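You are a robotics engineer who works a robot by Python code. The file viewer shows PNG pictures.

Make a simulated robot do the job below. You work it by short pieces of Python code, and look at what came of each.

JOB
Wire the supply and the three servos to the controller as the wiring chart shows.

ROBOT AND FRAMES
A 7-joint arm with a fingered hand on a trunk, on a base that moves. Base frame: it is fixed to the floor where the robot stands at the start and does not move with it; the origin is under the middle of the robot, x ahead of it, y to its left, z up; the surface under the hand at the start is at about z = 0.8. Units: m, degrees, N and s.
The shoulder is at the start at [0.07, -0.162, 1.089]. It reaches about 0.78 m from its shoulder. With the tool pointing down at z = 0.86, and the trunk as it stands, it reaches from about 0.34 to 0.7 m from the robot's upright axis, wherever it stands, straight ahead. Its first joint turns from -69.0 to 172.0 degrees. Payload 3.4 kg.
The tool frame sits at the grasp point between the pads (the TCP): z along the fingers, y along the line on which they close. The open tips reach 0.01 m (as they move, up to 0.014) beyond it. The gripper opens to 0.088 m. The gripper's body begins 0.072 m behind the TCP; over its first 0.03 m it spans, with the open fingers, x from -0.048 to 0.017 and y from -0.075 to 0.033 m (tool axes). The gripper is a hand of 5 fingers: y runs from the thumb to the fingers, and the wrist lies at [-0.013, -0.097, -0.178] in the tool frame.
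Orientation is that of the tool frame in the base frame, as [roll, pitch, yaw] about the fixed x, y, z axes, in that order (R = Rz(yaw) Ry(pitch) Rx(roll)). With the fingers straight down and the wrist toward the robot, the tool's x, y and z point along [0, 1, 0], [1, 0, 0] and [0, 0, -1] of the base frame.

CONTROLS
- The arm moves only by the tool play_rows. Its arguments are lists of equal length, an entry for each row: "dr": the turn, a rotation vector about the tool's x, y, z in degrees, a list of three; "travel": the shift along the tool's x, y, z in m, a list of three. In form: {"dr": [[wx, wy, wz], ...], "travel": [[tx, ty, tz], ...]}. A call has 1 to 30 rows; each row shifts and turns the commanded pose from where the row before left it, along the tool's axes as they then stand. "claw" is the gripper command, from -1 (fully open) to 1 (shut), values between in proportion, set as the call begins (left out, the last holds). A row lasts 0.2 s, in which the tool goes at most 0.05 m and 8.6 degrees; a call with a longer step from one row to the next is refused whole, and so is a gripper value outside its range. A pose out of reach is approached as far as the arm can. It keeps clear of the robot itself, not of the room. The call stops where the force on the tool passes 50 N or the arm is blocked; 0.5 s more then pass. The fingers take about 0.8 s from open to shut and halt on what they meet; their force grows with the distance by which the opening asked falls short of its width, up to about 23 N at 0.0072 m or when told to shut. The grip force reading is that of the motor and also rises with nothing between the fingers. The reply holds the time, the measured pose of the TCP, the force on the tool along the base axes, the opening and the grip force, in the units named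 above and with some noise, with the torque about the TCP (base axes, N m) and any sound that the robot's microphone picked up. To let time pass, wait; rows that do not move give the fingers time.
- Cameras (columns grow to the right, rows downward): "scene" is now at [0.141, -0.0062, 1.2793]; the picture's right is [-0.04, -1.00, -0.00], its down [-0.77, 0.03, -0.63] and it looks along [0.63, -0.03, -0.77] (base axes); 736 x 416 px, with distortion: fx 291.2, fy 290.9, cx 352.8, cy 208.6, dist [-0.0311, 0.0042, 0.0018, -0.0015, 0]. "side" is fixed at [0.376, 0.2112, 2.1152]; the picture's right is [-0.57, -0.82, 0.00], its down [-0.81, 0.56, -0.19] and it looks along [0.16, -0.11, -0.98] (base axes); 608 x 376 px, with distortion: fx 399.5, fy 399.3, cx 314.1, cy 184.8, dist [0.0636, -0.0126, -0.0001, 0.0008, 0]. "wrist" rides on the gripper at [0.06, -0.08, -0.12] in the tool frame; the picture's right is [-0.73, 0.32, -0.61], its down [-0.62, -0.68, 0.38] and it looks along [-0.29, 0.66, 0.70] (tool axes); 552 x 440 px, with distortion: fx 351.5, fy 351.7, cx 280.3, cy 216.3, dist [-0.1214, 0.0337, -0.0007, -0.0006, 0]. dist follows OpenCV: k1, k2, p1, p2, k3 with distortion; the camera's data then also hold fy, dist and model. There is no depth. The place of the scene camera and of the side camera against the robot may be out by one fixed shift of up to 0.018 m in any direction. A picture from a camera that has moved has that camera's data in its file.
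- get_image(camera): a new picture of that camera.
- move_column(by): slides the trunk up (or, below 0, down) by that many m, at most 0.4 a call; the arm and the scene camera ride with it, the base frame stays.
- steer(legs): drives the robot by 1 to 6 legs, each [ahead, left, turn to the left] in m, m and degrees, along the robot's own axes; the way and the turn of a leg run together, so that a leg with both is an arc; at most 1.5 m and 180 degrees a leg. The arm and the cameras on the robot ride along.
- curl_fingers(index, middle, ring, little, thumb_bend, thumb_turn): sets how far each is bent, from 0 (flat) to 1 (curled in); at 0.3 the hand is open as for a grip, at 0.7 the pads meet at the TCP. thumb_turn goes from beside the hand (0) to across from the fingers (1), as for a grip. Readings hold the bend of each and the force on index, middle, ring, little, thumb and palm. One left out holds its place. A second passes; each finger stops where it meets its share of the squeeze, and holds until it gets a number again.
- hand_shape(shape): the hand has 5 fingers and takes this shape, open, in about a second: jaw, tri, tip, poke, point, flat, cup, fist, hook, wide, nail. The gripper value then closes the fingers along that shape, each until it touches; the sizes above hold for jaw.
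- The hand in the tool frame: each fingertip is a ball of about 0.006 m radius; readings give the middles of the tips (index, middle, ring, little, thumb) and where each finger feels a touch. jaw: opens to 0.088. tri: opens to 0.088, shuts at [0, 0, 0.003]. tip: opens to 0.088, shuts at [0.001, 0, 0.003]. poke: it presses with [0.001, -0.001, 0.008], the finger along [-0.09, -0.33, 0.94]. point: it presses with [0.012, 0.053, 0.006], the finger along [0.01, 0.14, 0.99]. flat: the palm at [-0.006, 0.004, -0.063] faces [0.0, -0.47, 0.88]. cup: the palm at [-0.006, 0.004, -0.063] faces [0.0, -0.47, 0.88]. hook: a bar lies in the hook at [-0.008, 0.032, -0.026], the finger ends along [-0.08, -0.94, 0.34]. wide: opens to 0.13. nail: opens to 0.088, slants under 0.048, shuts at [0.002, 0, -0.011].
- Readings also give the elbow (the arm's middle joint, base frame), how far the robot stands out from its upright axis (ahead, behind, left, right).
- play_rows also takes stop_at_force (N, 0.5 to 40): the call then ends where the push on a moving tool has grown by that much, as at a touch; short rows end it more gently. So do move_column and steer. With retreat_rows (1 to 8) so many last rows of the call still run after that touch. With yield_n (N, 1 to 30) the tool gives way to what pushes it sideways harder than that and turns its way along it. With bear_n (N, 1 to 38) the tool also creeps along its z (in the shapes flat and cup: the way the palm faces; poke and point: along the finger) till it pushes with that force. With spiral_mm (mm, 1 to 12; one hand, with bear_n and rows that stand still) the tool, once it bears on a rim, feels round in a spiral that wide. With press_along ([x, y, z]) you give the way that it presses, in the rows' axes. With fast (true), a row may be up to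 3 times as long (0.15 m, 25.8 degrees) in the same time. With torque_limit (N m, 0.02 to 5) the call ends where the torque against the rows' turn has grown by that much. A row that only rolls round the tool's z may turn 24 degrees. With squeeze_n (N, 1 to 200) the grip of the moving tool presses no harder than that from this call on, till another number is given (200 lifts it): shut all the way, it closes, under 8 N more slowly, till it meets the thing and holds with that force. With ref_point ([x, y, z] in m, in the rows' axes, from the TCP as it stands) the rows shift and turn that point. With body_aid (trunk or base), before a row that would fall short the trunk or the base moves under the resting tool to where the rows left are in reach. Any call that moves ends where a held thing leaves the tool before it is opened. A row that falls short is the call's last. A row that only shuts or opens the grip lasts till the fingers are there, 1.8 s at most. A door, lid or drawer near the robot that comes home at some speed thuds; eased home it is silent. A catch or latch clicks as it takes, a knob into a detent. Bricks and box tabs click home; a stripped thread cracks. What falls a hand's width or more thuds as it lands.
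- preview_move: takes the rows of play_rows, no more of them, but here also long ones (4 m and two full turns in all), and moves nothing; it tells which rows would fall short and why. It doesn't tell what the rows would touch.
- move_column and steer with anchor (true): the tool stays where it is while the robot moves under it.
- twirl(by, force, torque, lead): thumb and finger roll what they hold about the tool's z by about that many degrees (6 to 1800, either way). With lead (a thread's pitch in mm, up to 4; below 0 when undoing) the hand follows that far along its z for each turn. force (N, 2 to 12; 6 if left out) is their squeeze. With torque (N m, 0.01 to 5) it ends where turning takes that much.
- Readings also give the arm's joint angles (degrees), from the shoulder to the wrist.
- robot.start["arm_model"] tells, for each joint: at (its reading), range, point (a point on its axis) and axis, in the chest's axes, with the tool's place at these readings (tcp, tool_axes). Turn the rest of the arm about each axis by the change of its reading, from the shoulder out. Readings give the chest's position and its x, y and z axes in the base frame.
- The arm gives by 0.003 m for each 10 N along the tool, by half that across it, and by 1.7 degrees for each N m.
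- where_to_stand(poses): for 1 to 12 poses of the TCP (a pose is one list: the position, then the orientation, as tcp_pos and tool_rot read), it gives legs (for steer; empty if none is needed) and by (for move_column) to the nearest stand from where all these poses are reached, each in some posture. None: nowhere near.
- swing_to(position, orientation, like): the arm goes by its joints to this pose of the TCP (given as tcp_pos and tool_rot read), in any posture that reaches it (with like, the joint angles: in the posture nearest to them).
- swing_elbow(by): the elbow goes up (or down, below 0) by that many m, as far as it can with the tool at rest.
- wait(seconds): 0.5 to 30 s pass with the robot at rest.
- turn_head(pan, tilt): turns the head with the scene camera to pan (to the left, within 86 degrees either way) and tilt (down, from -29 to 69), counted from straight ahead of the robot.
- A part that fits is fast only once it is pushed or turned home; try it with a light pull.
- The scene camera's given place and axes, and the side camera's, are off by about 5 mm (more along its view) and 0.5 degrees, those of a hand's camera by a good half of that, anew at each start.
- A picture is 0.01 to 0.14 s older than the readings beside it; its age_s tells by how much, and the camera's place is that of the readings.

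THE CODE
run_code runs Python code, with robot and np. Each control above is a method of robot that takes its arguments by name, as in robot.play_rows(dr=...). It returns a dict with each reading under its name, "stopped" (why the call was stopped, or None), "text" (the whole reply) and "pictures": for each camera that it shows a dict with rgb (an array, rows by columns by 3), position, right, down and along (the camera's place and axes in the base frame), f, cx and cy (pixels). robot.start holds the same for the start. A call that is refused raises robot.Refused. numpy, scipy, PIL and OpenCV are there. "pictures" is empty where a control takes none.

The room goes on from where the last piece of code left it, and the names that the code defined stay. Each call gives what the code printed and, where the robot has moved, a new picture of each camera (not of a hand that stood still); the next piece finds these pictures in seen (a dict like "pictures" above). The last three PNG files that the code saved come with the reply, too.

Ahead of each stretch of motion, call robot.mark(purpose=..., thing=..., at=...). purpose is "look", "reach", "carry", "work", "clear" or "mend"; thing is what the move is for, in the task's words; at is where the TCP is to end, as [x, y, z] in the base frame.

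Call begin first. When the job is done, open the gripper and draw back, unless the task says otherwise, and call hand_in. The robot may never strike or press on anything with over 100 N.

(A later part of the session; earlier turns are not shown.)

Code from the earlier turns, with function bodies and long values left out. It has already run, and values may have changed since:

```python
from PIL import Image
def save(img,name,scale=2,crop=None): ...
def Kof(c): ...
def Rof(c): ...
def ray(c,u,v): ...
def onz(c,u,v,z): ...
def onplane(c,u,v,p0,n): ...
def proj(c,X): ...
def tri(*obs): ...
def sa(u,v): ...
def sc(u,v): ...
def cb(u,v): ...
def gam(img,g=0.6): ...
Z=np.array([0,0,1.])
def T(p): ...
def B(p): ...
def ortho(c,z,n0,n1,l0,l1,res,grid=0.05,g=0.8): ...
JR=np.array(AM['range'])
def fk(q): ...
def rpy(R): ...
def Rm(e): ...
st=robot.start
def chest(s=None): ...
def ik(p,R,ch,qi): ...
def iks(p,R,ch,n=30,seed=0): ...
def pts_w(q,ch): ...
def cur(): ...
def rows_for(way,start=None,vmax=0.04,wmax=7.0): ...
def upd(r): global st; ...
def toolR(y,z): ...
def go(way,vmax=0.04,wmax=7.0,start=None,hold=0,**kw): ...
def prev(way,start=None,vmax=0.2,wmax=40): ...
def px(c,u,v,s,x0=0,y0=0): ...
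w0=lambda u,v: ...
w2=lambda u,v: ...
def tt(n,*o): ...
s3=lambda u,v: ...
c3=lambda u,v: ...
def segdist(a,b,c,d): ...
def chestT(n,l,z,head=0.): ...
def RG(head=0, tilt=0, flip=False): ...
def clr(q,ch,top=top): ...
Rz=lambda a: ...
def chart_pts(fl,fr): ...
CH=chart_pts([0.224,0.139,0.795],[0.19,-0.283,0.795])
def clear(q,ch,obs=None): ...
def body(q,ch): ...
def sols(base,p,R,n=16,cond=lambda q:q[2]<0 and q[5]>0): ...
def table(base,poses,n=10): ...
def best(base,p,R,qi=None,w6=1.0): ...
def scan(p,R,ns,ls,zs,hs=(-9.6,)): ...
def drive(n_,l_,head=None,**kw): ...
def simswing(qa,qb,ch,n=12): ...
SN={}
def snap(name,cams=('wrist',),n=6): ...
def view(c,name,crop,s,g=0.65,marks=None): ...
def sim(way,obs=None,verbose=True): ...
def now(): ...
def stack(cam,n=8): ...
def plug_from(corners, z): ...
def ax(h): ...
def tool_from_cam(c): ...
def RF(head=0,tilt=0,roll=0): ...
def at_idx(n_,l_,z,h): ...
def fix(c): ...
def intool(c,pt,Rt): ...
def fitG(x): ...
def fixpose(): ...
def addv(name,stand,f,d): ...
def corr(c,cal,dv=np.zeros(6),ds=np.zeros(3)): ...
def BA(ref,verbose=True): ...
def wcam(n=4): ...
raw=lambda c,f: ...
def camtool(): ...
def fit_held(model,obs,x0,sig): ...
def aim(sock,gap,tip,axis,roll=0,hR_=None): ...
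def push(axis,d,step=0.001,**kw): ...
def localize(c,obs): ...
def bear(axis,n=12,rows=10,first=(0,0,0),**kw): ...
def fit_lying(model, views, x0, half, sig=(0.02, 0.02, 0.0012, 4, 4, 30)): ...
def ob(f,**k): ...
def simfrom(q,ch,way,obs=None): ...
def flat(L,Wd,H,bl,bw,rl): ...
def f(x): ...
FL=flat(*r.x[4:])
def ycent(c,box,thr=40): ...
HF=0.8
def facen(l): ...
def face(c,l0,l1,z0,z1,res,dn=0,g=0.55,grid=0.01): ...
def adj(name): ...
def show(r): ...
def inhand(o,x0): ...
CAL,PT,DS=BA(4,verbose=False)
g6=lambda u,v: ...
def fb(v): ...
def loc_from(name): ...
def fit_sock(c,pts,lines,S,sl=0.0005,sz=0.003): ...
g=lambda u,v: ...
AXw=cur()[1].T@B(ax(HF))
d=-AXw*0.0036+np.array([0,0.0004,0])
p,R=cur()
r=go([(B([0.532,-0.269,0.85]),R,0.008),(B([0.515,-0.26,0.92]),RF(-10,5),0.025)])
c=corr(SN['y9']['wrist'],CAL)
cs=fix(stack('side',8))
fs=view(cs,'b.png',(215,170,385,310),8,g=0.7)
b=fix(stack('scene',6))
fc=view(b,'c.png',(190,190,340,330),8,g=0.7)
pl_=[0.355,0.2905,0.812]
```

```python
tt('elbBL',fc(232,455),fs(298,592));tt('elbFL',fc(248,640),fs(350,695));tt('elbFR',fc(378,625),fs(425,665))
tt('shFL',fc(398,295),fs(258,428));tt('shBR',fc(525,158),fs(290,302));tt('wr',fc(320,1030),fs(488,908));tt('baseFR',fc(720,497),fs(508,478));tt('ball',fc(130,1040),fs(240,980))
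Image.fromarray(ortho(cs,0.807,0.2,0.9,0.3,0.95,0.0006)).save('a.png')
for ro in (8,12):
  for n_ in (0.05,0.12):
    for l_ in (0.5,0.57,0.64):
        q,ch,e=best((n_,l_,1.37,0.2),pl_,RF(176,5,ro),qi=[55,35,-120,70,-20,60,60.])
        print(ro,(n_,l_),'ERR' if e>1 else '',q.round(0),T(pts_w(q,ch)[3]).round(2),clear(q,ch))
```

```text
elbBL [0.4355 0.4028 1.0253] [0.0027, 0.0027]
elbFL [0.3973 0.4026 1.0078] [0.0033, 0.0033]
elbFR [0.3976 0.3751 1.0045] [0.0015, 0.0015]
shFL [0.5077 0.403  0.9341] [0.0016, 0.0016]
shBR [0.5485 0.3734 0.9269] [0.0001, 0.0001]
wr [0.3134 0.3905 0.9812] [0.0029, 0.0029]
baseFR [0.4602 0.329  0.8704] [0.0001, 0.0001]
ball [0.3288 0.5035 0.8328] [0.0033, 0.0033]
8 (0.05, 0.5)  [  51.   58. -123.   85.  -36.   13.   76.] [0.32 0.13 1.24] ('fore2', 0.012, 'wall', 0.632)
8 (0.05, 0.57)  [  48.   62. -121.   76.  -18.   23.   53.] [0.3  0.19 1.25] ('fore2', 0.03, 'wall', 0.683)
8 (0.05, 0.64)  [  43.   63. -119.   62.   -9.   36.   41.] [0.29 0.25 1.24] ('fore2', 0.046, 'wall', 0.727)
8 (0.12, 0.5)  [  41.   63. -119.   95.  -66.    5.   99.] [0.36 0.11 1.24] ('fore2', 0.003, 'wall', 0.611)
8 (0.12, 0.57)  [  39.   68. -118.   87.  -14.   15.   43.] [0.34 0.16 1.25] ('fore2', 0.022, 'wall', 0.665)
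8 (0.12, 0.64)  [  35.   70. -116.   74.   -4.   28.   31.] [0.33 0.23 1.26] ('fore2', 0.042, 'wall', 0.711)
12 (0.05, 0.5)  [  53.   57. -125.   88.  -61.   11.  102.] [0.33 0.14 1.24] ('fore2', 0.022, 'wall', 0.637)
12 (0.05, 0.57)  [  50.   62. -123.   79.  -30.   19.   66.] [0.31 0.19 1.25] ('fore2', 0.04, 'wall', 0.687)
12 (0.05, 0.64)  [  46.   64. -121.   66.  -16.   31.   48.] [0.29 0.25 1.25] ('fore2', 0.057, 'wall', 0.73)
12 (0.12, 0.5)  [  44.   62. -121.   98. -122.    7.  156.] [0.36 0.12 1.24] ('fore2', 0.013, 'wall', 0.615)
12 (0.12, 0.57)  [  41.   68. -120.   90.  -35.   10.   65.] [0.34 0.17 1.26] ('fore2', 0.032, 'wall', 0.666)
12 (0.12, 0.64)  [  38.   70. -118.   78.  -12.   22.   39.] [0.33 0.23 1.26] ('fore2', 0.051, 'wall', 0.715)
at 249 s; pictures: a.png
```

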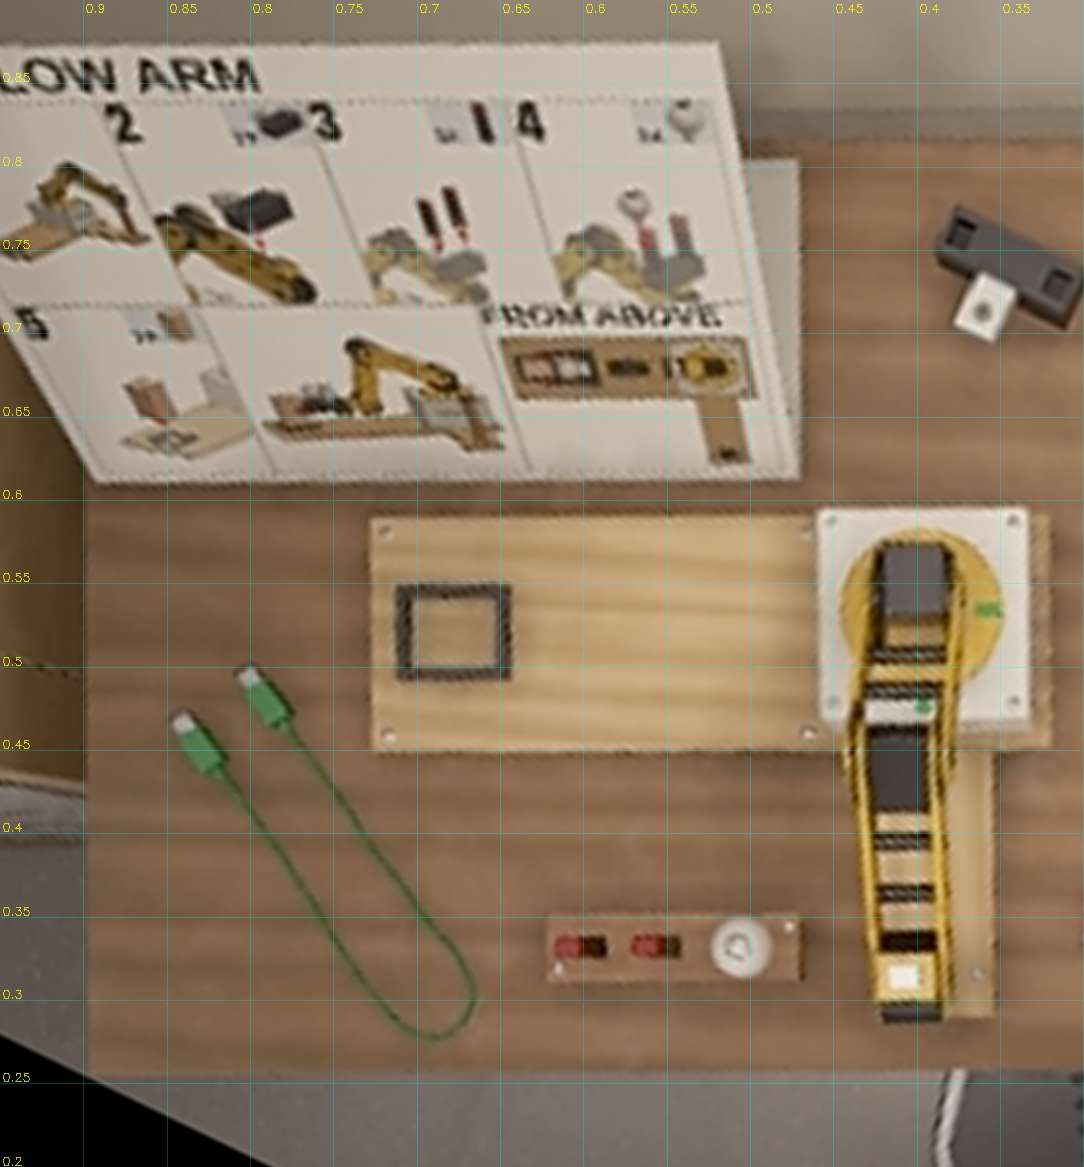

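```python
def box(n0,n1,l0,l1,z0,z1,s=0.015):
    g=np.meshgrid(*[np.linspace(a,b,max(2,int((b-a)/s)+1)) for a,b in ((n0,n1),(l0,l1),(z0,z1))]);return B(np.stack(g,-1).reshape(-1,3))
MA=np.vstack([box(0.39,0.45,0.355,0.425,0.97,1.04),box(0.29,0.40,0.362,0.415,0.94,1.01),box(0.28,0.32,0.362,0.415,0.81,0.98),box(0.44,0.56,0.36,0.42,0.87,0.95),box(0.44,0.49,0.36,0.42,0.95,1.02),box(0.46,0.59,0.33,0.455,0.81,0.872)])
OB=np.vstack([CH,MA])
way=[(B([0.51,-0.24,1.0]),RF(-45,5,5)),(B([0.49,-0.2,1.09]),RF(-100,5,8)),(B([0.455,-0.17,1.13]),RF(-184,5,8))]
q=sim(way,OB);r=prev(way)
chR=chestT(0.06,0.63,1.37,0.2);print('pick')
q=simfrom(q,chR,[(B([0.355,0.29,1.13]),RF(-184,5,8)),(B([0.355,0.29,0.95]),RF(-184,5,8)),(B([0.355,0.29,0.86]),RF(-184,5,7)),(B([0.355,0.29,0.812]),RF(-184,5,7))],OB)
print('lift');q=simfrom(q,chR,[(B([0.36,0.29,0.9]),RF(-184,5,7)),(B([0.40,0.27,1.08]),RF(-180,10,10)),(B([0.45,0.24,1.2]),RF(-130,15,10)),(B([0.50,0.18,1.28]),RF(-40,15,10)),(B([0.47,0.10,1.28]),RF(55,20,-15))],OB)
```

```text
sim [ 0.51 -0.24  1.  ] [  99.   81. -141.  105. -109.   81.   -2.] [ 0.38 -0.26  1.36] ('fing', 0.1, 'wall', 0.239)
  unreachable [ 0.507 -0.233  1.015] 0.69
  unreachable [ 0.503 -0.227  1.03 ] 1.79
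  unreachable [ 0.5   -0.22   1.045] 2.81
  unreachable [ 0.497 -0.213  1.06 ] 3.74
  unreachable [ 0.493 -0.207  1.075] 4.58
  unreachable [ 0.49 -0.2   1.09] 5.33
  sim [ 0.49 -0.2   1.09] [ 116.   81. -147.  104.  -79.   81.   40.] [ 0.37 -0.26  1.37] ('fing', 0.099, 'wall', 0.237)
  unreachable [ 0.487 -0.197  1.094] 5.31
  unreachable [ 0.483 -0.194  1.098] 5.28
  unreachable [ 0.48  -0.191  1.102] 5.25
  unreachable [ 0.476 -0.188  1.106] 5.24
  sim [ 0.455 -0.17   1.13 ] [ 34. 114. -65. 116. -48.  56.  90.] [ 0.26 -0.27  1.46] ('fing', 0.11, 'wall', 0.223)
  worst ('fing', 0.093) wall 0.219
would fall short: row 2, 3, 4, 5, 6 (row 2: joint 3, 6 at its end (1 is at the shoulder); short by 0.043 m and 24.0 degrees; another posture of the arm reaches the last pose; with body_aid the robot looks for a place from which the rows are in reach)
fingertips at the last pose, as now bent (base frame): [[0.419, -0.219, 1.121], [0.434, -0.223, 1.121], [0.447, -0.248, 1.173], [0.456, -0.251, 1.177], [0.417, -0.265, 1.129]]
pick
   [0.355 0.29  1.13 ] [ 34. 114. -65. 116. -48.  56.  90.] [0.16 0.19 1.46] ('fing', 0.082) wall 0.684 
   [0.355 0.29  0.95 ] [ 25.  90. -79.  98. -52.  39.  79.] [0.23 0.18 1.35] ('fing', 0.004) wall 0.678 
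   [0.355 0.29  0.86 ] [ 19.  75. -78.  79. -44.  38.  66.] [0.25 0.2  1.27] ('fing', 0.006) wall 0.685 
   [0.355 0.29  0.812] [ 17.  66. -77.  65. -41.  40.  59.] [0.25 0.23 1.23] ('fore2', 0.038) wall 0.708 
lift
   [0.36 0.29 0.9 ] [ 21.  81. -77.  87. -48.  38.  72.] [0.24 0.19 1.3 ] ('fing', 0.006) wall 0.686 
   [0.4  0.27 1.08] [ 35.  97. -62.  99. -58.  69.  93.] [0.21 0.18 1.39] ('fing', 0.004) wall 0.674 
   [0.45 0.24 1.2 ] [-32. 133. -13.  88. -34.  81.  37.] [0.33 0.28 1.53] ('fing', 0.064) wall 0.676 
   [0.5  0.18 1.28] [-11. 136. -19. 100. -74.  71. -30.] [0.26 0.28 1.58] ('fing', 0.171) wall 0.698 
   [0.47 0.1  1.28] [  26.  134.  -68.  105. -136.   -2.  -73.] [0.12 0.23 1.55] ('thumb', 0.213) wall 0.596
at 249 s; pictures: scene, wrist, side
```

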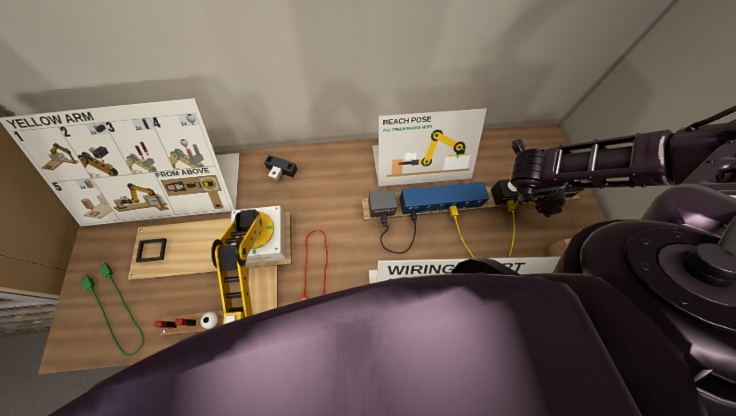

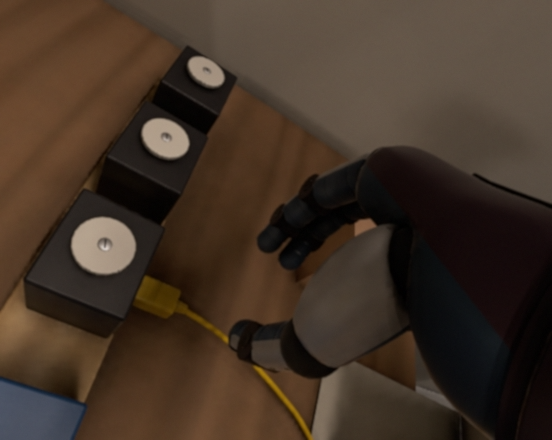

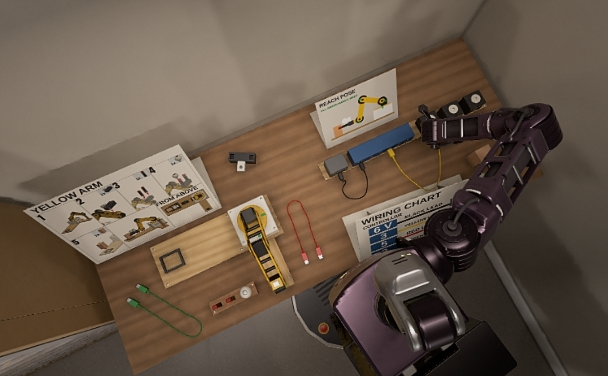

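```python
way=[(B([0.505,-0.26,0.98]),RF(-50,5,22)),(B([0.48,-0.24,1.05]),RF(-110,0,30)),(B([0.465,-0.20,1.12]),RF(-184,5,16))]
q=sim(way,OB);r=prev(way)
print('pick')
q=simfrom(q,chR,[(B([0.365,0.26,1.12]),RF(-184,5,16)),(B([0.357,0.262,0.93]),RF(-184,5,16)),(B([0.355,0.283,0.855]),RF(-184,5,9)),(B([0.355,0.29,0.812]),RF(-184,5,7))],OB);qp=q
print('lift');q=simfrom(qp,chR,[(B([0.357,0.283,0.855]),RF(-184,5,9)),(B([0.37,0.262,0.93]),RF(-184,5,16)),(B([0.40,0.26,1.1]),RF(-180,5,18)),(B([0.44,0.24,1.2]),RF(-120,0,45)),(B([0.47,0.19,1.26]),RF(-40,20,35)),(B([0.43,0.11,1.26]),RF(55,20,-5))],OB)
```

```text
sim [ 0.505 -0.26   0.98 ] [  70.   93. -112.  104. -111.   63.   -8.] [ 0.32 -0.28  1.35] ('fing', 0.092, 'wall', 0.22)
  sim [ 0.48 -0.24  1.05] [  77.  105. -106.  115.  -94.   69.   40.] [ 0.25 -0.29  1.37] ('fing', 0.06, 'wall', 0.213)
  sim [ 0.465 -0.2    1.12 ] [ 82. 108. -96. 113. -71.  76. 105.] [ 0.24 -0.29  1.37] ('fing', 0.114, 'wall', 0.213)
  worst ('fing', 0.058) wall 0.213
every row is in reach
fingertips at the last pose, as now bent (base frame): [[0.423, -0.252, 1.108], [0.438, -0.255, 1.108], [0.453, -0.273, 1.163], [0.462, -0.275, 1.167], [0.422, -0.296, 1.122]]
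pick
   [0.365 0.26  1.12 ] [ 82. 108. -96. 113. -71.  75. 105.] [0.14 0.17 1.38] ('fing', 0.083) wall 0.673 
   [0.357 0.262 0.93 ] [  67.   87. -123.   95.  -61.   36.   86.] [0.24 0.19 1.34] ('fing', 0.023) wall 0.673 
   [0.355 0.283 0.855] [  45.   74. -113.   78.  -29.   32.   56.] [0.27 0.21 1.28] ('fing', 0.021) wall 0.689 
   [0.355 0.29  0.812] [  35.   66. -106.   65.  -19.   36.   47.] [0.28 0.23 1.24] ('fing', 0.038) wall 0.712 
lift
   [0.357 0.283 0.855] [  44.   74. -111.   78.  -30.   33.   57.] [0.27 0.21 1.28] ('fing', 0.025) wall 0.698 
   [0.37  0.262 0.93 ] [  58.   86. -111.   93.  -61.   38.   87.] [0.24 0.19 1.34] ('fing', 0.021) wall 0.684 
   [0.4  0.26 1.1 ] [ 72. 100. -90. 107. -72.  72. 102.] [0.18 0.18 1.38] ('fing', 0.021) wall 0.676 
   [0.44 0.24 1.2 ] [ 61. 107. -63. 125. -90.  81.  60.] [0.16 0.18 1.41] ('fing', 0.075) wall 0.675 
   [0.47 0.19 1.26] [ 54. 113. -52. 114. -94.  79. -33.] [0.13 0.18 1.44] ('fing', 0.159) wall 0.678 
   [0.43 0.11 1.26] [  74.  127.  -77.  104.  -83.   41. -148.] [0.05 0.2  1.42] ('fing', 0.179) wall 0.6
at 249 s; pictures: scene, wrist, side
```

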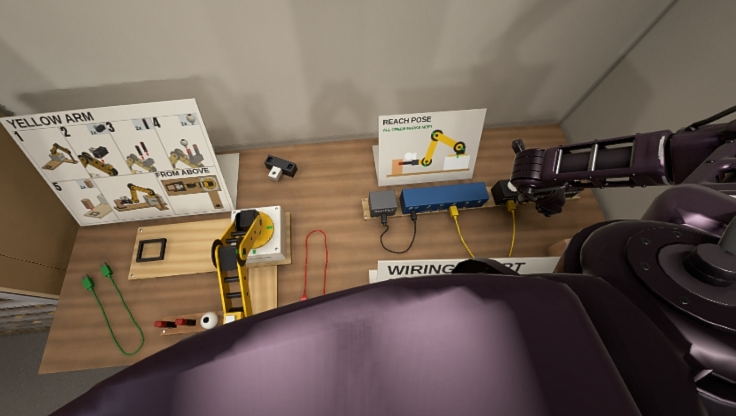

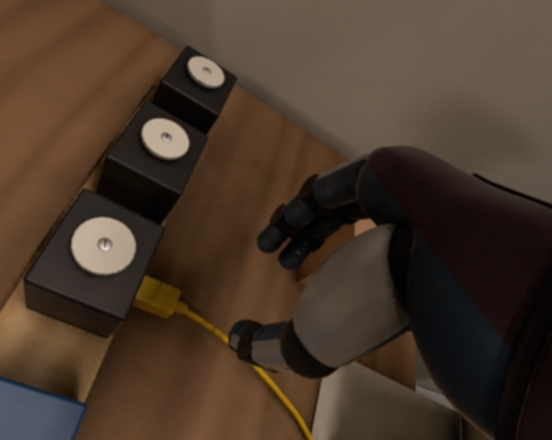

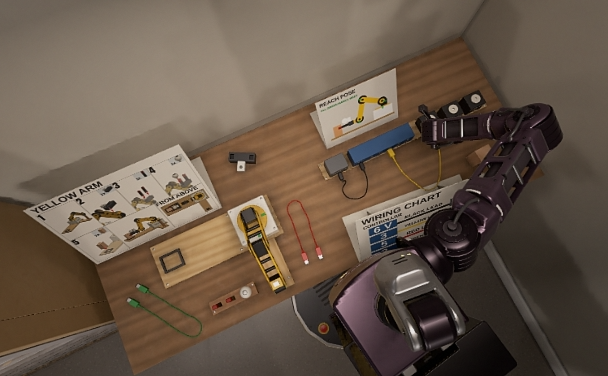

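```python
robot.mark(purpose='reach',thing='red lead',at=B([0.355,0.29,0.812]).tolist())
way[-1]=(B([0.465,-0.20,1.13]),RF(-184,5,16))
r=go(way,vmax=0.04,wmax=8.4);now()
r=drive(0.06,0.63);print(clear(np.array(st['joint angles']),chest(),OB))
snap('r0',n=6);c=corr(SN['r0']['wrist'],CAL)
fr0=view(c,'a.png',(0,0,552,440),2.2,g=0.6,marks=proj(c,B([[0.353,0.2905,0.812],[0.349,0.2425,0.812],[0.372,0.125,1.063],[0.3976,0.3751,1.0045]])))
```

```text
t 254.7 stop None | tcpT [ 0.4666 -0.1993  1.1294] rot [-164.3, -5.2, 166.2] F [ 0.4 -0.3  0.4] w 0.0333 ff [0.0, 0.0, 0.0, 0.0, 0.0, 0.0] q [65.7, 108.5, -82.9, 113.7, -66.7, 71.2, 103.5] elbT [ 0.245 -0.282  1.402]
  now ('fing', 0.119, 'wall', 0.214)
t 257.9 stop None | tcpT [0.3654 0.2421 1.1306] rot [-164.0, -5.1, 165.4] F [ 0.8 -0.2  0.3] w 0.0333 ff [0.0, 0.1, 0.1, 0.0, 0.0, 0.0] q [65.8, 108.6, -82.7, 114.0, -66.9, 71.3, 103.7] elbT [0.147 0.162 1.404]
base [0.0648 0.6183 0.    ] -0.6
('fing', 0.103, 'wall', 0.658)
at 258 s; pictures: scene, wrist, side, a.png
```

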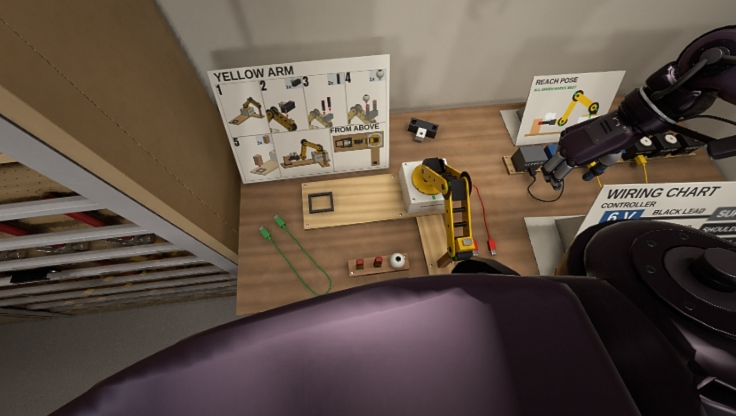

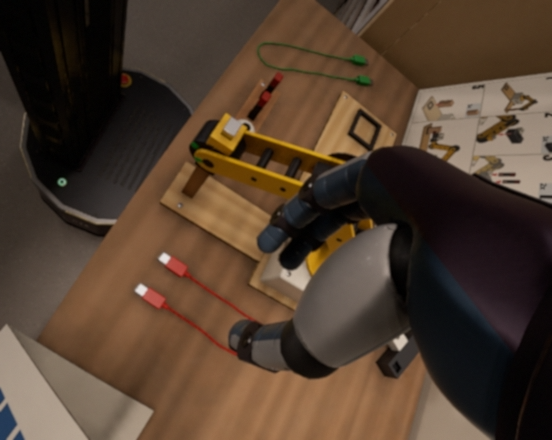

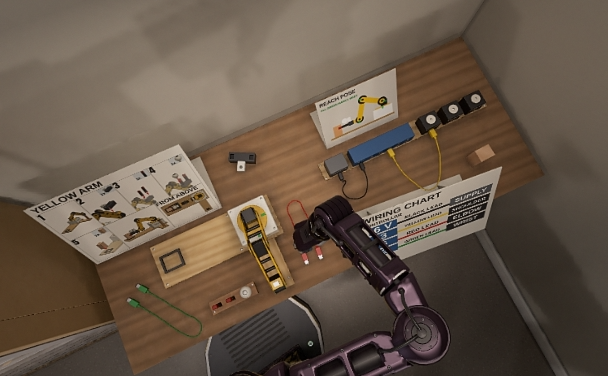

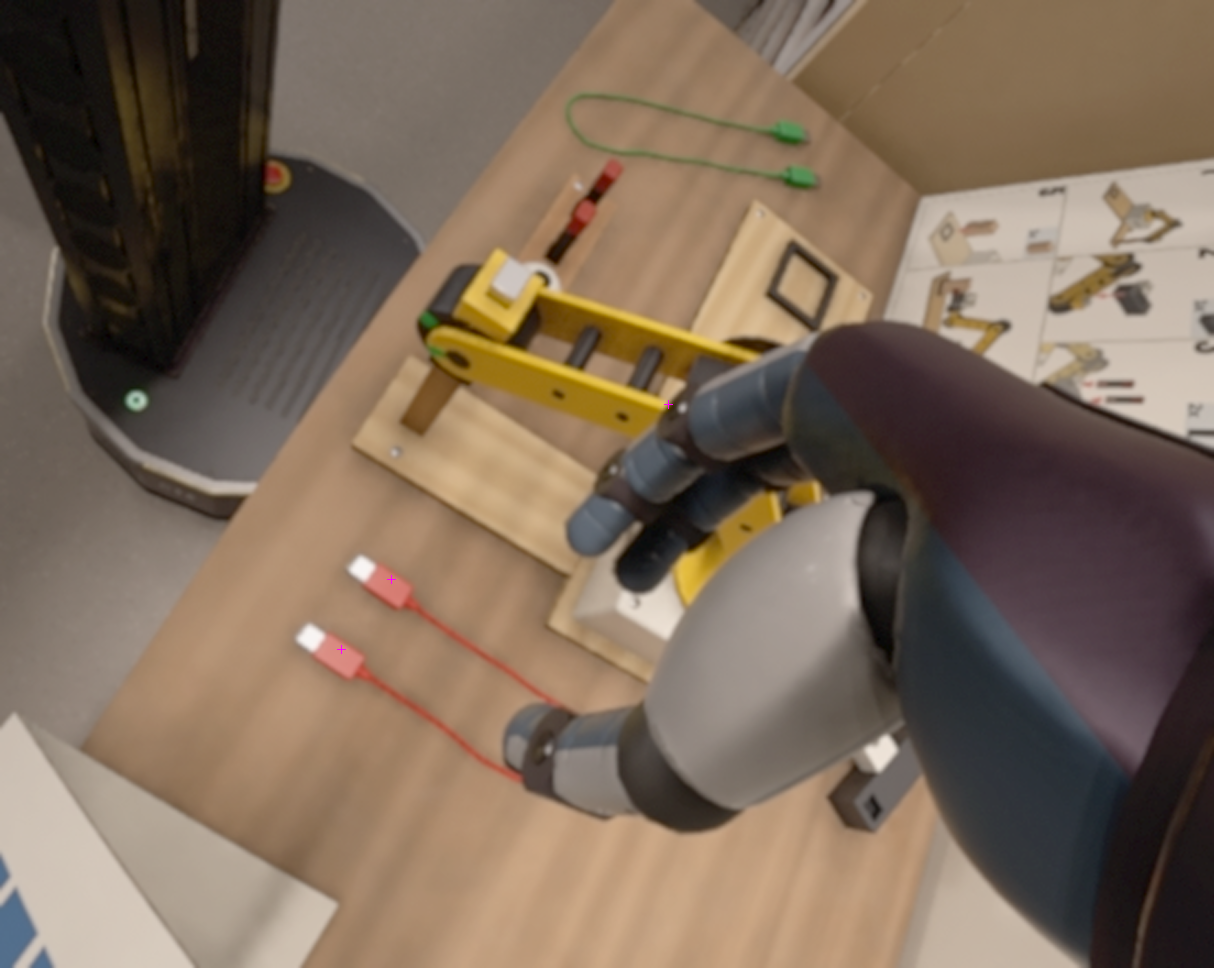

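```python
x=fit_lying(FL,[ob(fr0,FRT=(379,564),RRT=(414,588),RLT=(400,607),FLT=(363,583),tip=(353,564))],(0.353,0.29,176),0.0056)
way=[(B([0.36,0.258,1.02]),RF(-184,5,16)),(B([0.355,0.26,0.93]),RF(-184,5,16)),(B([0.354,0.28,0.858]),RF(-184,5,9),0.02)]
q=sim(way+[(B([0.354,0.288,0.812]),RF(-184,5,7))],OB)
r=go(way,vmax=0.035);print(clear(np.array(st['joint angles']),chest(),OB))
snap('r1',n=6);c=corr(SN['r1']['wrist'],CAL)
fr1=view(c,'a.png',(100,200,320,420),5,g=0.7,marks=proj(c,np.array(list(FL.values()))@RF(x[5]).T+B(x[:3])))
```

```text
lying [  0.3542   0.2867   0.807    0.3928  -0.6617 175.9499] res [-0.1 -0.7  0.6 -0.3  0.2  1.1  0.1  0.6 -0.8 -0.9]
  sim [0.36  0.258 1.02 ] [ 59.  99. -98. 109. -72.  50. 100.] [0.19 0.16 1.38] ('fing', 0.033, 'wall', 0.659)
  sim [0.355 0.26  0.93 ] [  51.   87. -106.   98.  -67.   35.   92.] [0.23 0.17 1.34] ('fing', 0.026, 'wall', 0.669)
  sim [0.354 0.28  0.858] [ 36.  75. -99.  81. -41.  32.  66.] [0.26 0.19 1.28] ('fing', 0.025, 'wall', 0.683)
  sim [0.354 0.288 0.812] [ 28.  66. -94.  68. -33.  35.  56.] [0.27 0.21 1.24] ('fore2', 0.034, 'wall', 0.698)
  worst ('fing', 0.024) wall 0.659
t 260.5 stop None | tcpT [0.3532 0.2784 0.857 ] rot [-171.2, -5.1, 166.3] F [-0.4 -0.3 -0.8] w 0.0333 ff [0.0, 0.0, 0.1, 0.0, 0.0, 0.0] q [36.6, 75.0, -100.6, 81.9, -40.7, 31.5, 65.8] elbT [0.262 0.188 1.281]
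('fing', 0.026, 'wall', 0.682)
at 261 s; pictures: scene, wrist, side, a.png
```

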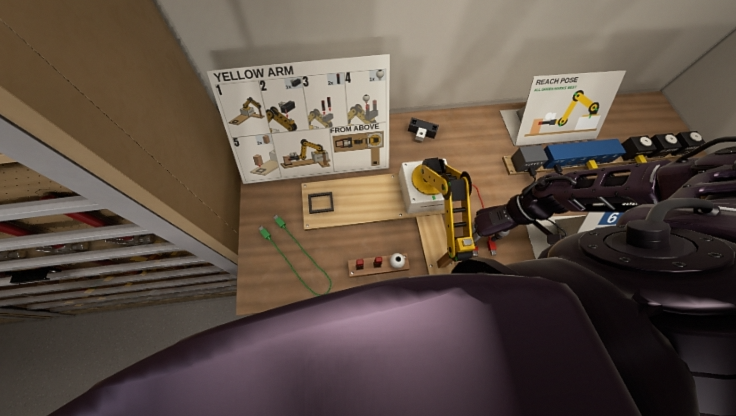

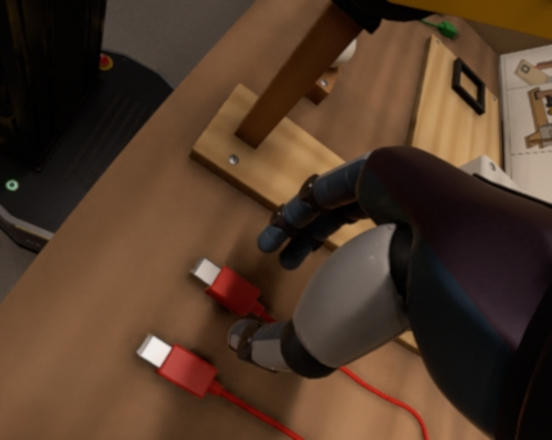

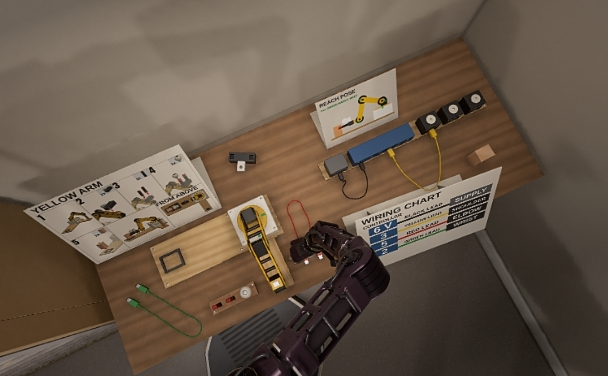

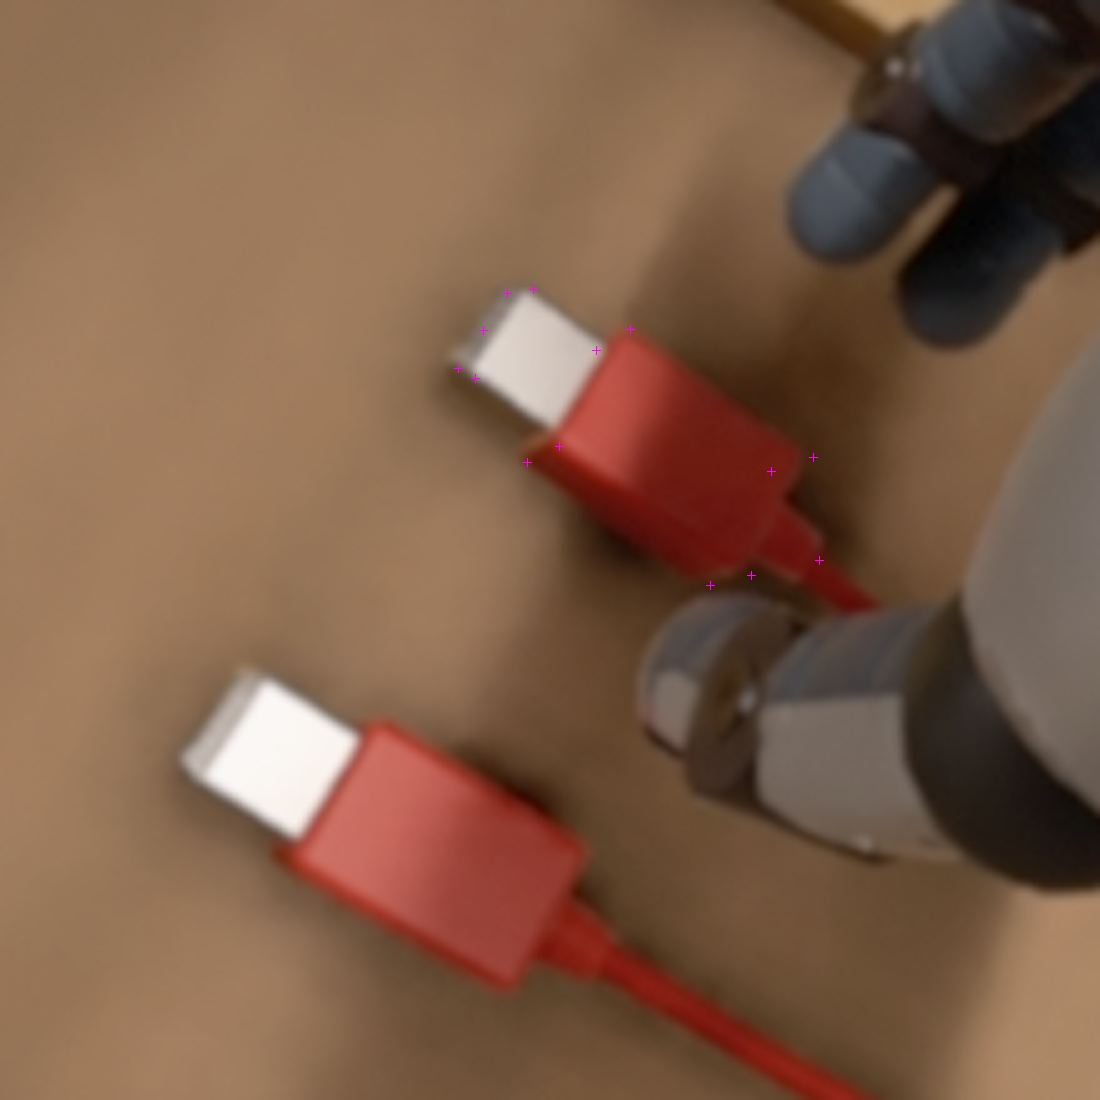

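```python
x=fit_lying(FL,[ob(fr1,FRT=(624,325),RRT=(808,457),FLT=(556,437),FLB=(520,452),RLB=(705,583),bTL=(468,368),bTR=(522,286))],(0.354,0.287,176),0.0056)
Rp=RF(x[5],5,3);pc=B([x[0],x[1],0.8073])
pg=pc-Rp@np.array([0.0035,-0.001,0.0048]);print(T(pg))
ct=camtool();Rt=Rof(c)@Rof(ct).T;pt=c['position']-Rt@ct['position'];print(T(pt))
way=[(pg+Z*0.014,Rp,0.012),(pg+Z*0.0015,Rp,0.004)];sim(way,OB)
r=go(way,start=(pt,Rt),claw=0.3)
c=wcam(4);f2=view(c,'a.png',(170,200,330,360),6,g=0.6);print(clear(np.array(st['joint angles']),chest(),OB))
```

```text
lying [  0.3533   0.2867   0.8071   0.5883  -0.7207 174.9845] res [ 0.2 -0.3 -0.3 -0.6 -0.8  0.4  0.1  0.9 -0.3 -0.1  0.   0.4  1.1 -0.8]
[0.3573 0.2876 0.8117]
[0.3525 0.2791 0.8565]
  sim [0.357 0.288 0.826] [ 27.  68. -92.  69. -27.  38.  51.] [0.26 0.21 1.24] ('fore2', 0.022, 'wall', 0.689)
  sim [0.357 0.288 0.813] [ 26.  65. -91.  65. -26.  39.  50.] [0.27 0.21 1.23] ('fore2', 0.022, 'wall', 0.693)
  worst ('fore2', 0.022) wall 0.689
t 262.2 stop None | tcpT [0.3584 0.2866 0.8142] rot [-176.8, -5.2, 165.8] F [0. 0. 0.] w 0.0316 ff [0.0, 0.1, 0.0, 0.0, 0.1, 0.0] q [29.1, 65.6, -96.3, 65.3, -23.5, 38.5, 48.4] elbT [0.272 0.215 1.235]
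('fore2', 0.023, 'wall', 0.694)
at 262 s; pictures: scene, wrist, side, a.png
```

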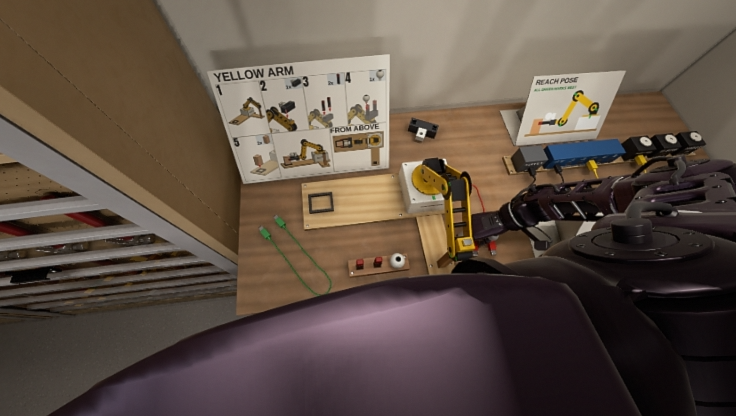

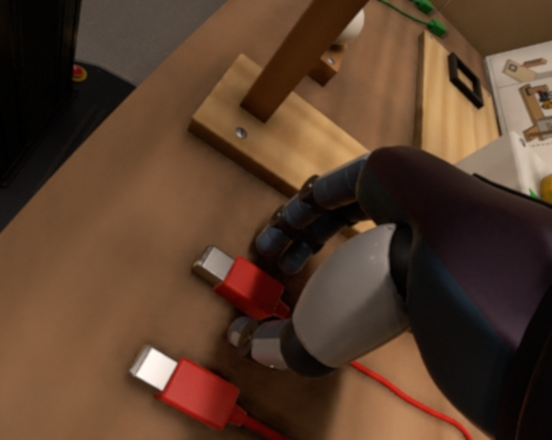

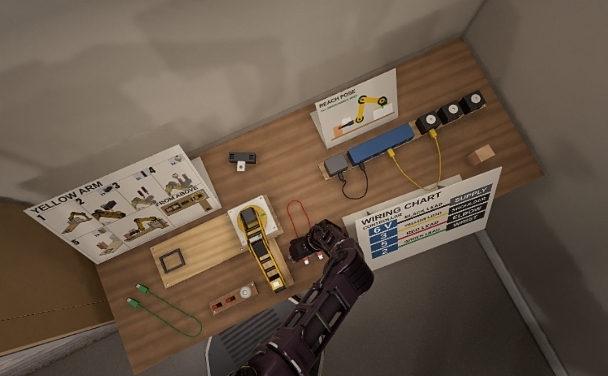

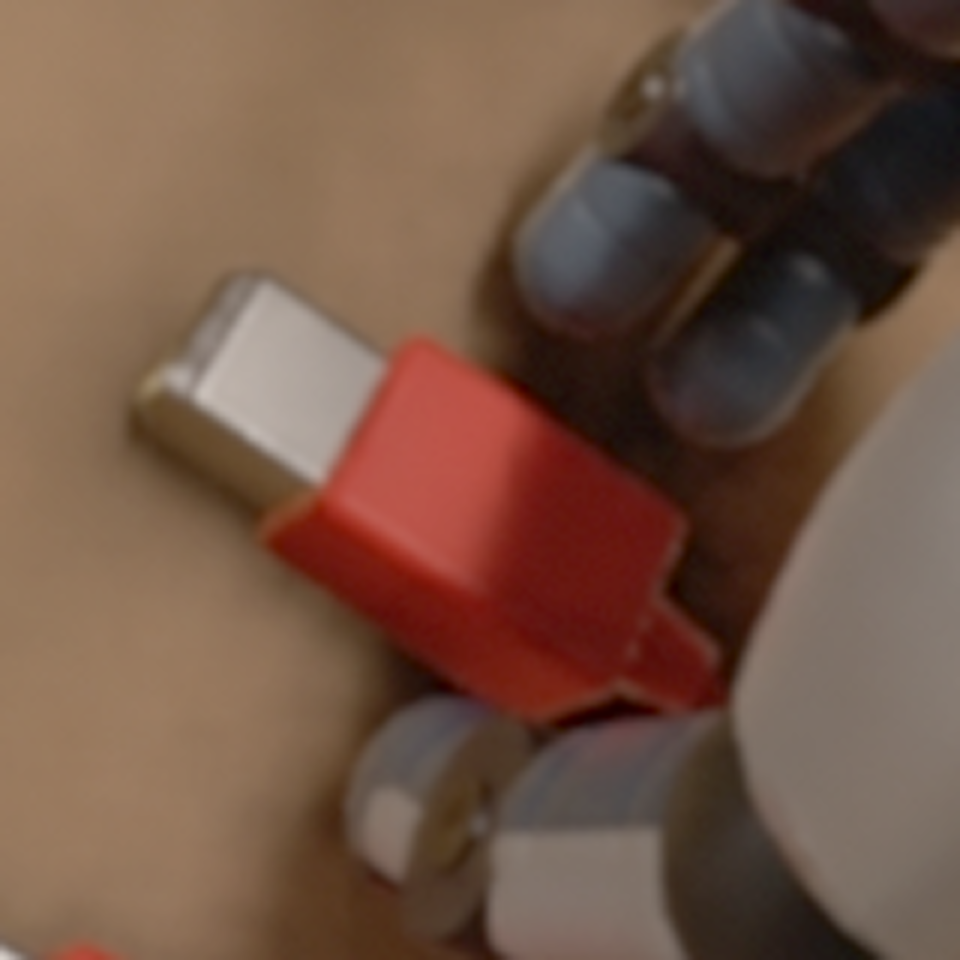

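```python
d,pt,Rt=inhand(ob(f2,FRT=(415,330),RRT=(690,518),FLT=(322,498),FLB=(258,542),RLT=(612,678),RLB=(538,728),bTL=(188,395),bTR=(260,272)),(0.3533,0.2867,175))
e=d-np.array([0.0033,-0.001,0.0048]);print(e)
if np.abs(e).max()<0.004:
    r=robot.play_rows(dr=[[0,0,0]]*5,travel=[e.tolist()]+[[0,0,0]]*4,claw=1,squeeze_n=14);upd(r);print(r['fingertips'])
c=wcam(4);f2=view(c,'a.png',(170,200,330,360),6,g=0.6)
```

```text
lying [  0.354    0.2871   0.807    2.6544  -1.3331 175.2001] res [-0.4 -0.4 -0.8 -0.3 -0.1 -0.5  0.3 -0.1  0.5  1.8  0.3 -0.8 -0.3  0.5  0.7 -0.2]
tcp by cam [0.3584 0.2873 0.8152] plug in tool [ 0.0036 -0.0001  0.0086] [0.9962 0.0068 0.0866]
[0.0003 0.0009 0.0038]
t 263.7 stop None | tcpT [0.3582 0.2866 0.8108] rot [-176.6, -5.1, 165.6] F [-0.9 -0.7  0.9] w 0.0124 ff [6.8, 4.8, 0.0, 0.0, 12.2, 0.0] q [28.6, 64.9, -96.0, 64.2, -23.1, 38.7, 47.8] elbT [0.271 0.217 1.233]
[[0.0066, 0.0087, 0.003], [-0.0068, 0.0101, 0.0036], [-0.0207, -0.0054, -0.049], [-0.03, -0.0073, -0.0539], [0.0006, -0.0137, 0.0023]]
at 264 s; pictures: scene, wrist, side, a.png
```

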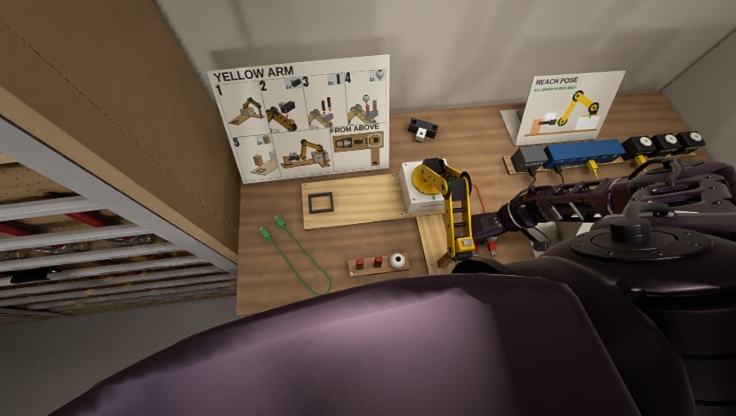

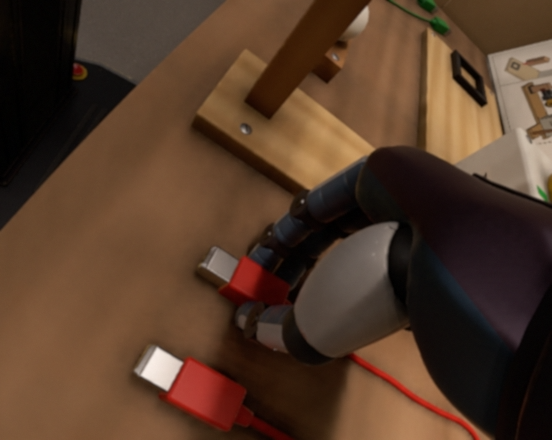

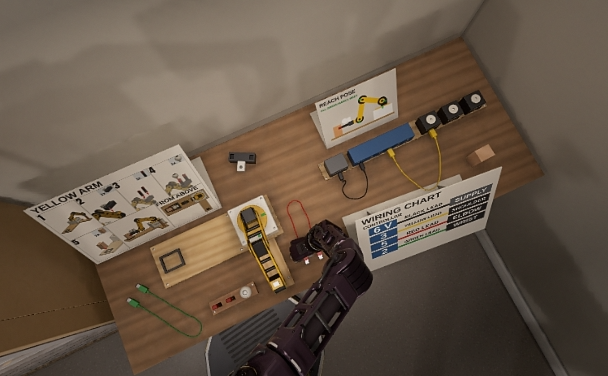

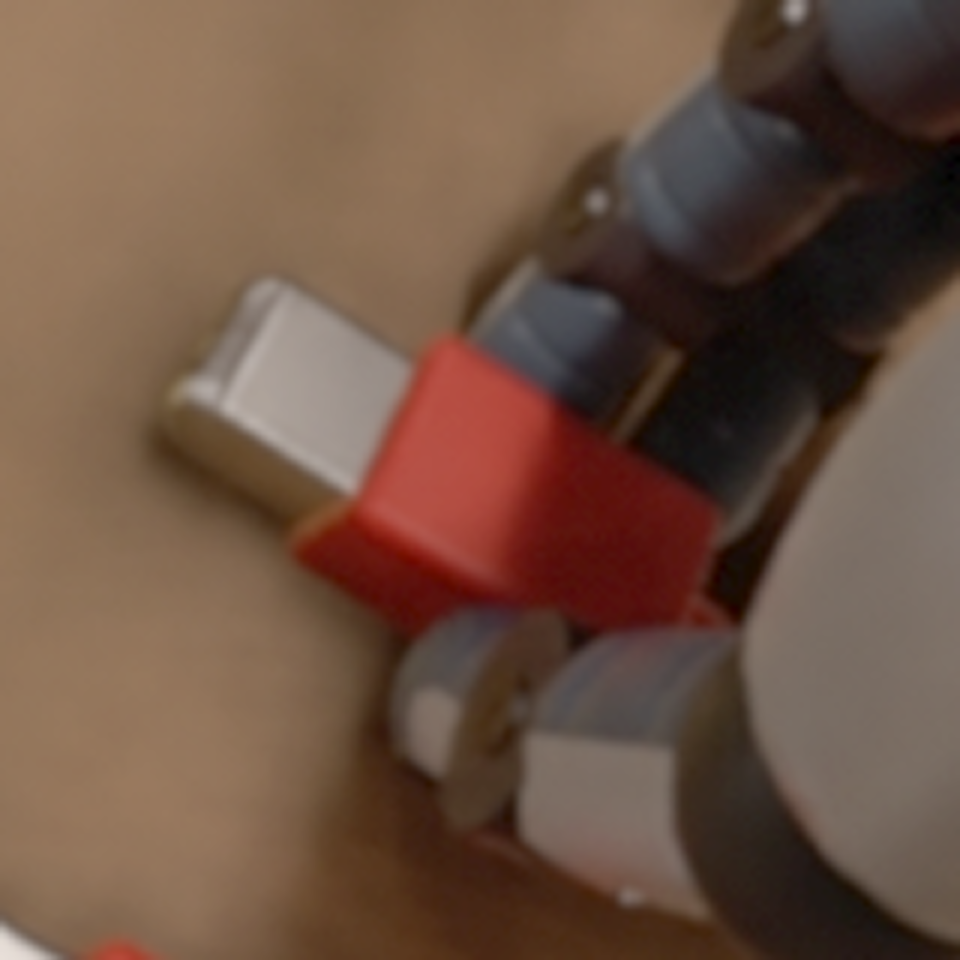

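```python
hp,hR=fit_held(FL,ob(f2,FRT=(447,328),RRT=(728,512),FLT=(355,508),FLB=(288,548),bTL=(222,405),bTR=(286,280))[1],[0.003,-0.0015,0.0035,-2,-5,-1],np.array([.003,.0005,.002,3,3,3]))
way=[(B([0.358,0.283,0.855]),RF(-184,5,8),0.015),(B([0.365,0.26,0.93]),RF(-184,5,16),0.025),(B([0.385,0.255,1.1]),RF(-182,5,18)),(B([0.41,0.24,1.2]),RF(-150,0,35)),(B([0.44,0.22,1.26]),RF(-90,5,52)),(B([0.47,0.19,1.29]),RF(-30,22,32)),(B([0.485,0.14,1.31]),RF(55,22,-10))]
q=sim(way,OB);r=prev(way)
ch2=chestT(0.16,0.17,1.37,0.2)
w2=[(B([0.58,-0.31,1.31]),RF(55,22,-10)),(B([0.53,-0.42,1.27]),RF(55,22,-15)),(B([0.517,-0.43,1.2]),RF(58,18,-10)),(B([0.51,-0.33,1.165]),RF(62,12)),(B([0.507,-0.25,1.135]),RF(58,8,4)),(B([0.507,-0.17,1.07]),RF(45,5,10)),(B([0.507,-0.15,0.98]),RF(28,4,6)),(B([0.51,-0.177,0.85]),RF(0,5))]
q=simfrom(q,ch2,w2,OB)
```

```text
held [ 0.003  -0.0014  0.0036 -1.3392 -5.5043 -1.5471] res [-0.4  0.  -0.3  0.3  0.4 -0.2  0.6  0.4 -1.1  0.7  0.8 -1.2 -0.   0.1  0.1  0.2 -0.2 -0.2]
  tip [ 0.0286 -0.0021  0.0061] axis [ 0.995  -0.0269  0.0959]
  sim [0.358 0.283 0.855] [  38.   74. -102.   80.  -38.   32.   64.] [0.27 0.19 1.28] ('fing', 0.025, 'wall', 0.684)
  sim [0.365 0.26  0.93 ] [  50.   86. -103.   97.  -67.   37.   93.] [0.24 0.17 1.33] ('fing', 0.024, 'wall', 0.67)
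  sim [0.385 0.255 1.1  ] [ 62. 102. -83. 113. -72.  68. 106.] [0.18 0.16 1.39] ('fing', 0.07, 'wall', 0.658)
  sim [0.41 0.24 1.2 ] [ 42. 107. -46. 123. -79.  81.  89.] [0.17 0.16 1.44] ('fing', 0.151, 'wall', 0.664)
  sim [0.44 0.22 1.26] [ 53. 119. -51. 127. -84.  72.  24.] [0.11 0.17 1.46] ('fing', 0.187, 'wall', 0.674)
  sim [0.47 0.19 1.29] [ 49. 115. -43. 116. -92.  80. -40.] [0.13 0.17 1.46] ('fing', 0.21, 'wall', 0.671)
  sim [0.485 0.14  1.31 ] [  62.  123.  -62.  111.  -95.   40. -125.] [0.08 0.18 1.45] ('thumb', 0.25, 'wall', 0.631)
  worst ('fing', 0.022) wall 0.631
every row is in reach
fingertips at the last pose, as now bent (base frame): [[0.511, 0.055, 1.31], [0.503, 0.045, 1.305], [0.463, 0.04, 1.344], [0.455, 0.034, 1.345], [0.492, 0.067, 1.304]]
   [ 0.58 -0.31  1.31] [  63.  124.  -63.  110.  -93.   40. -128.] [ 0.18 -0.26  1.45] ('up', 0.267) wall 0.181 
   [ 0.53 -0.42  1.27] [  79.  126.  -82.   92.  -77.   34. -161.] [ 0.15 -0.26  1.4 ] ('up', 0.267) wall 0.074 
   [ 0.517 -0.43   1.2  ] [ 111.  124.  -98.   86.  -90.   50. -172.] [ 0.16 -0.27  1.31] ('thumb', 0.225) wall 0.065 
   [ 0.51  -0.33   1.165] [ 104.  127. -101.  108. -101.   55. -155.] [ 0.15 -0.26  1.33] ('thumb', 0.168) wall 0.098 
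   [ 0.507 -0.25   1.135] [ 105.  125. -109.  126. -120.   62. -128.] [ 0.15 -0.26  1.32] ('thumb', 0.146) wall 0.206 
   [ 0.507 -0.17   1.07 ] [ 110.  112. -132.  135. -140.   72.  -89.] [ 0.22 -0.28  1.32] ('thumb', 0.123) wall 0.22 
   [ 0.507 -0.15   0.98 ] [  92.   81. -147.  128. -157.   71.  -32.] [ 0.37 -0.26  1.35] ('hand', 0.082) wall 0.218 
   [ 0.51  -0.177  0.85 ] [  63.   55. -137.   96. -143.   66.    3.] [ 0.46 -0.19  1.26] ('fore2', 0.065) wall 0.255
at 264 s; pictures: scene, wrist, side
```

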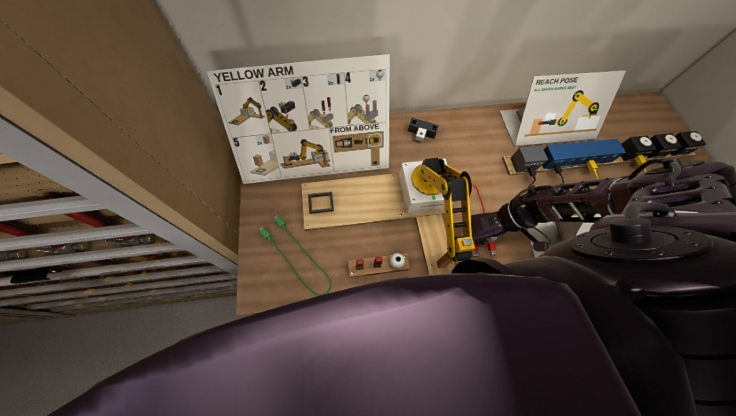

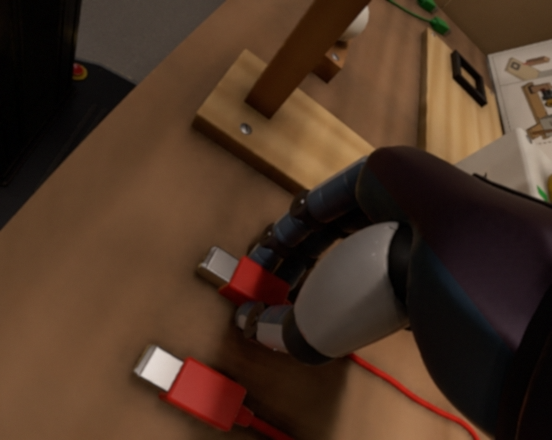

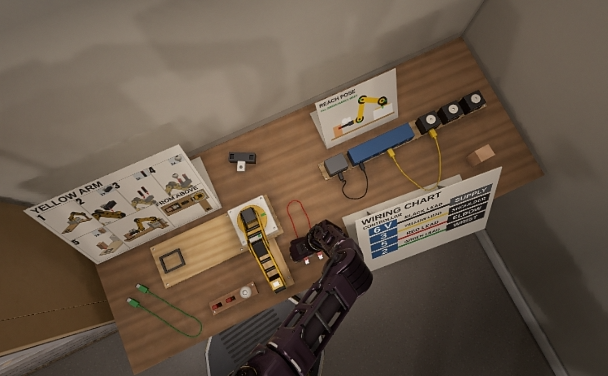

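```python
S5=B([facen(-0.1767),-0.1767,0.8355])
robot.mark(purpose='carry',thing='red lead',at=(S5-0.04*B(ax(HF))).tolist())
r=go(way,vmax=0.03,wmax=7.5);now()
for i in range(5):
    a=fix(robot.get_image(camera='side')['pictures']['side']);b=fix(robot.get_image(camera='scene')['pictures']['scene'])
fs=view(a,'b.png',(270,110,430,270),7);fc=view(b,'c.png',(460,20,700,260),4.5)
```

```text
t 270.3 stop None | tcpT [0.4493 0.2082 1.2682] rot [-131.7, -12.7, -81.0] F [ 0.2 -0.1 -0.6] w 0.01 ff [7.4, 5.3, 0.0, 0.1, 12.6, 0.0] q [41.8, 123.6, -46.3, 124.3, -82.6, 66.0, 1.6] elbT [0.117 0.191 1.503]
t 275.3 stop None | tcpT [0.4834 0.1398 1.3091] rot [169.8, -22.7, 45.2] F [ 1.   0.2 -1. ] w 0.0103 ff [6.6, 6.2, 0.0, 0.0, 12.9, 0.0] q [51.5, 126.9, -59.7, 111.8, -91.1, 31.5, -123.7] elbT [0.079 0.193 1.487]
  now ('thumb', 0.249, 'wall', 0.632)
at 281 s; pictures: scene, wrist, side, b.png, c.png
```

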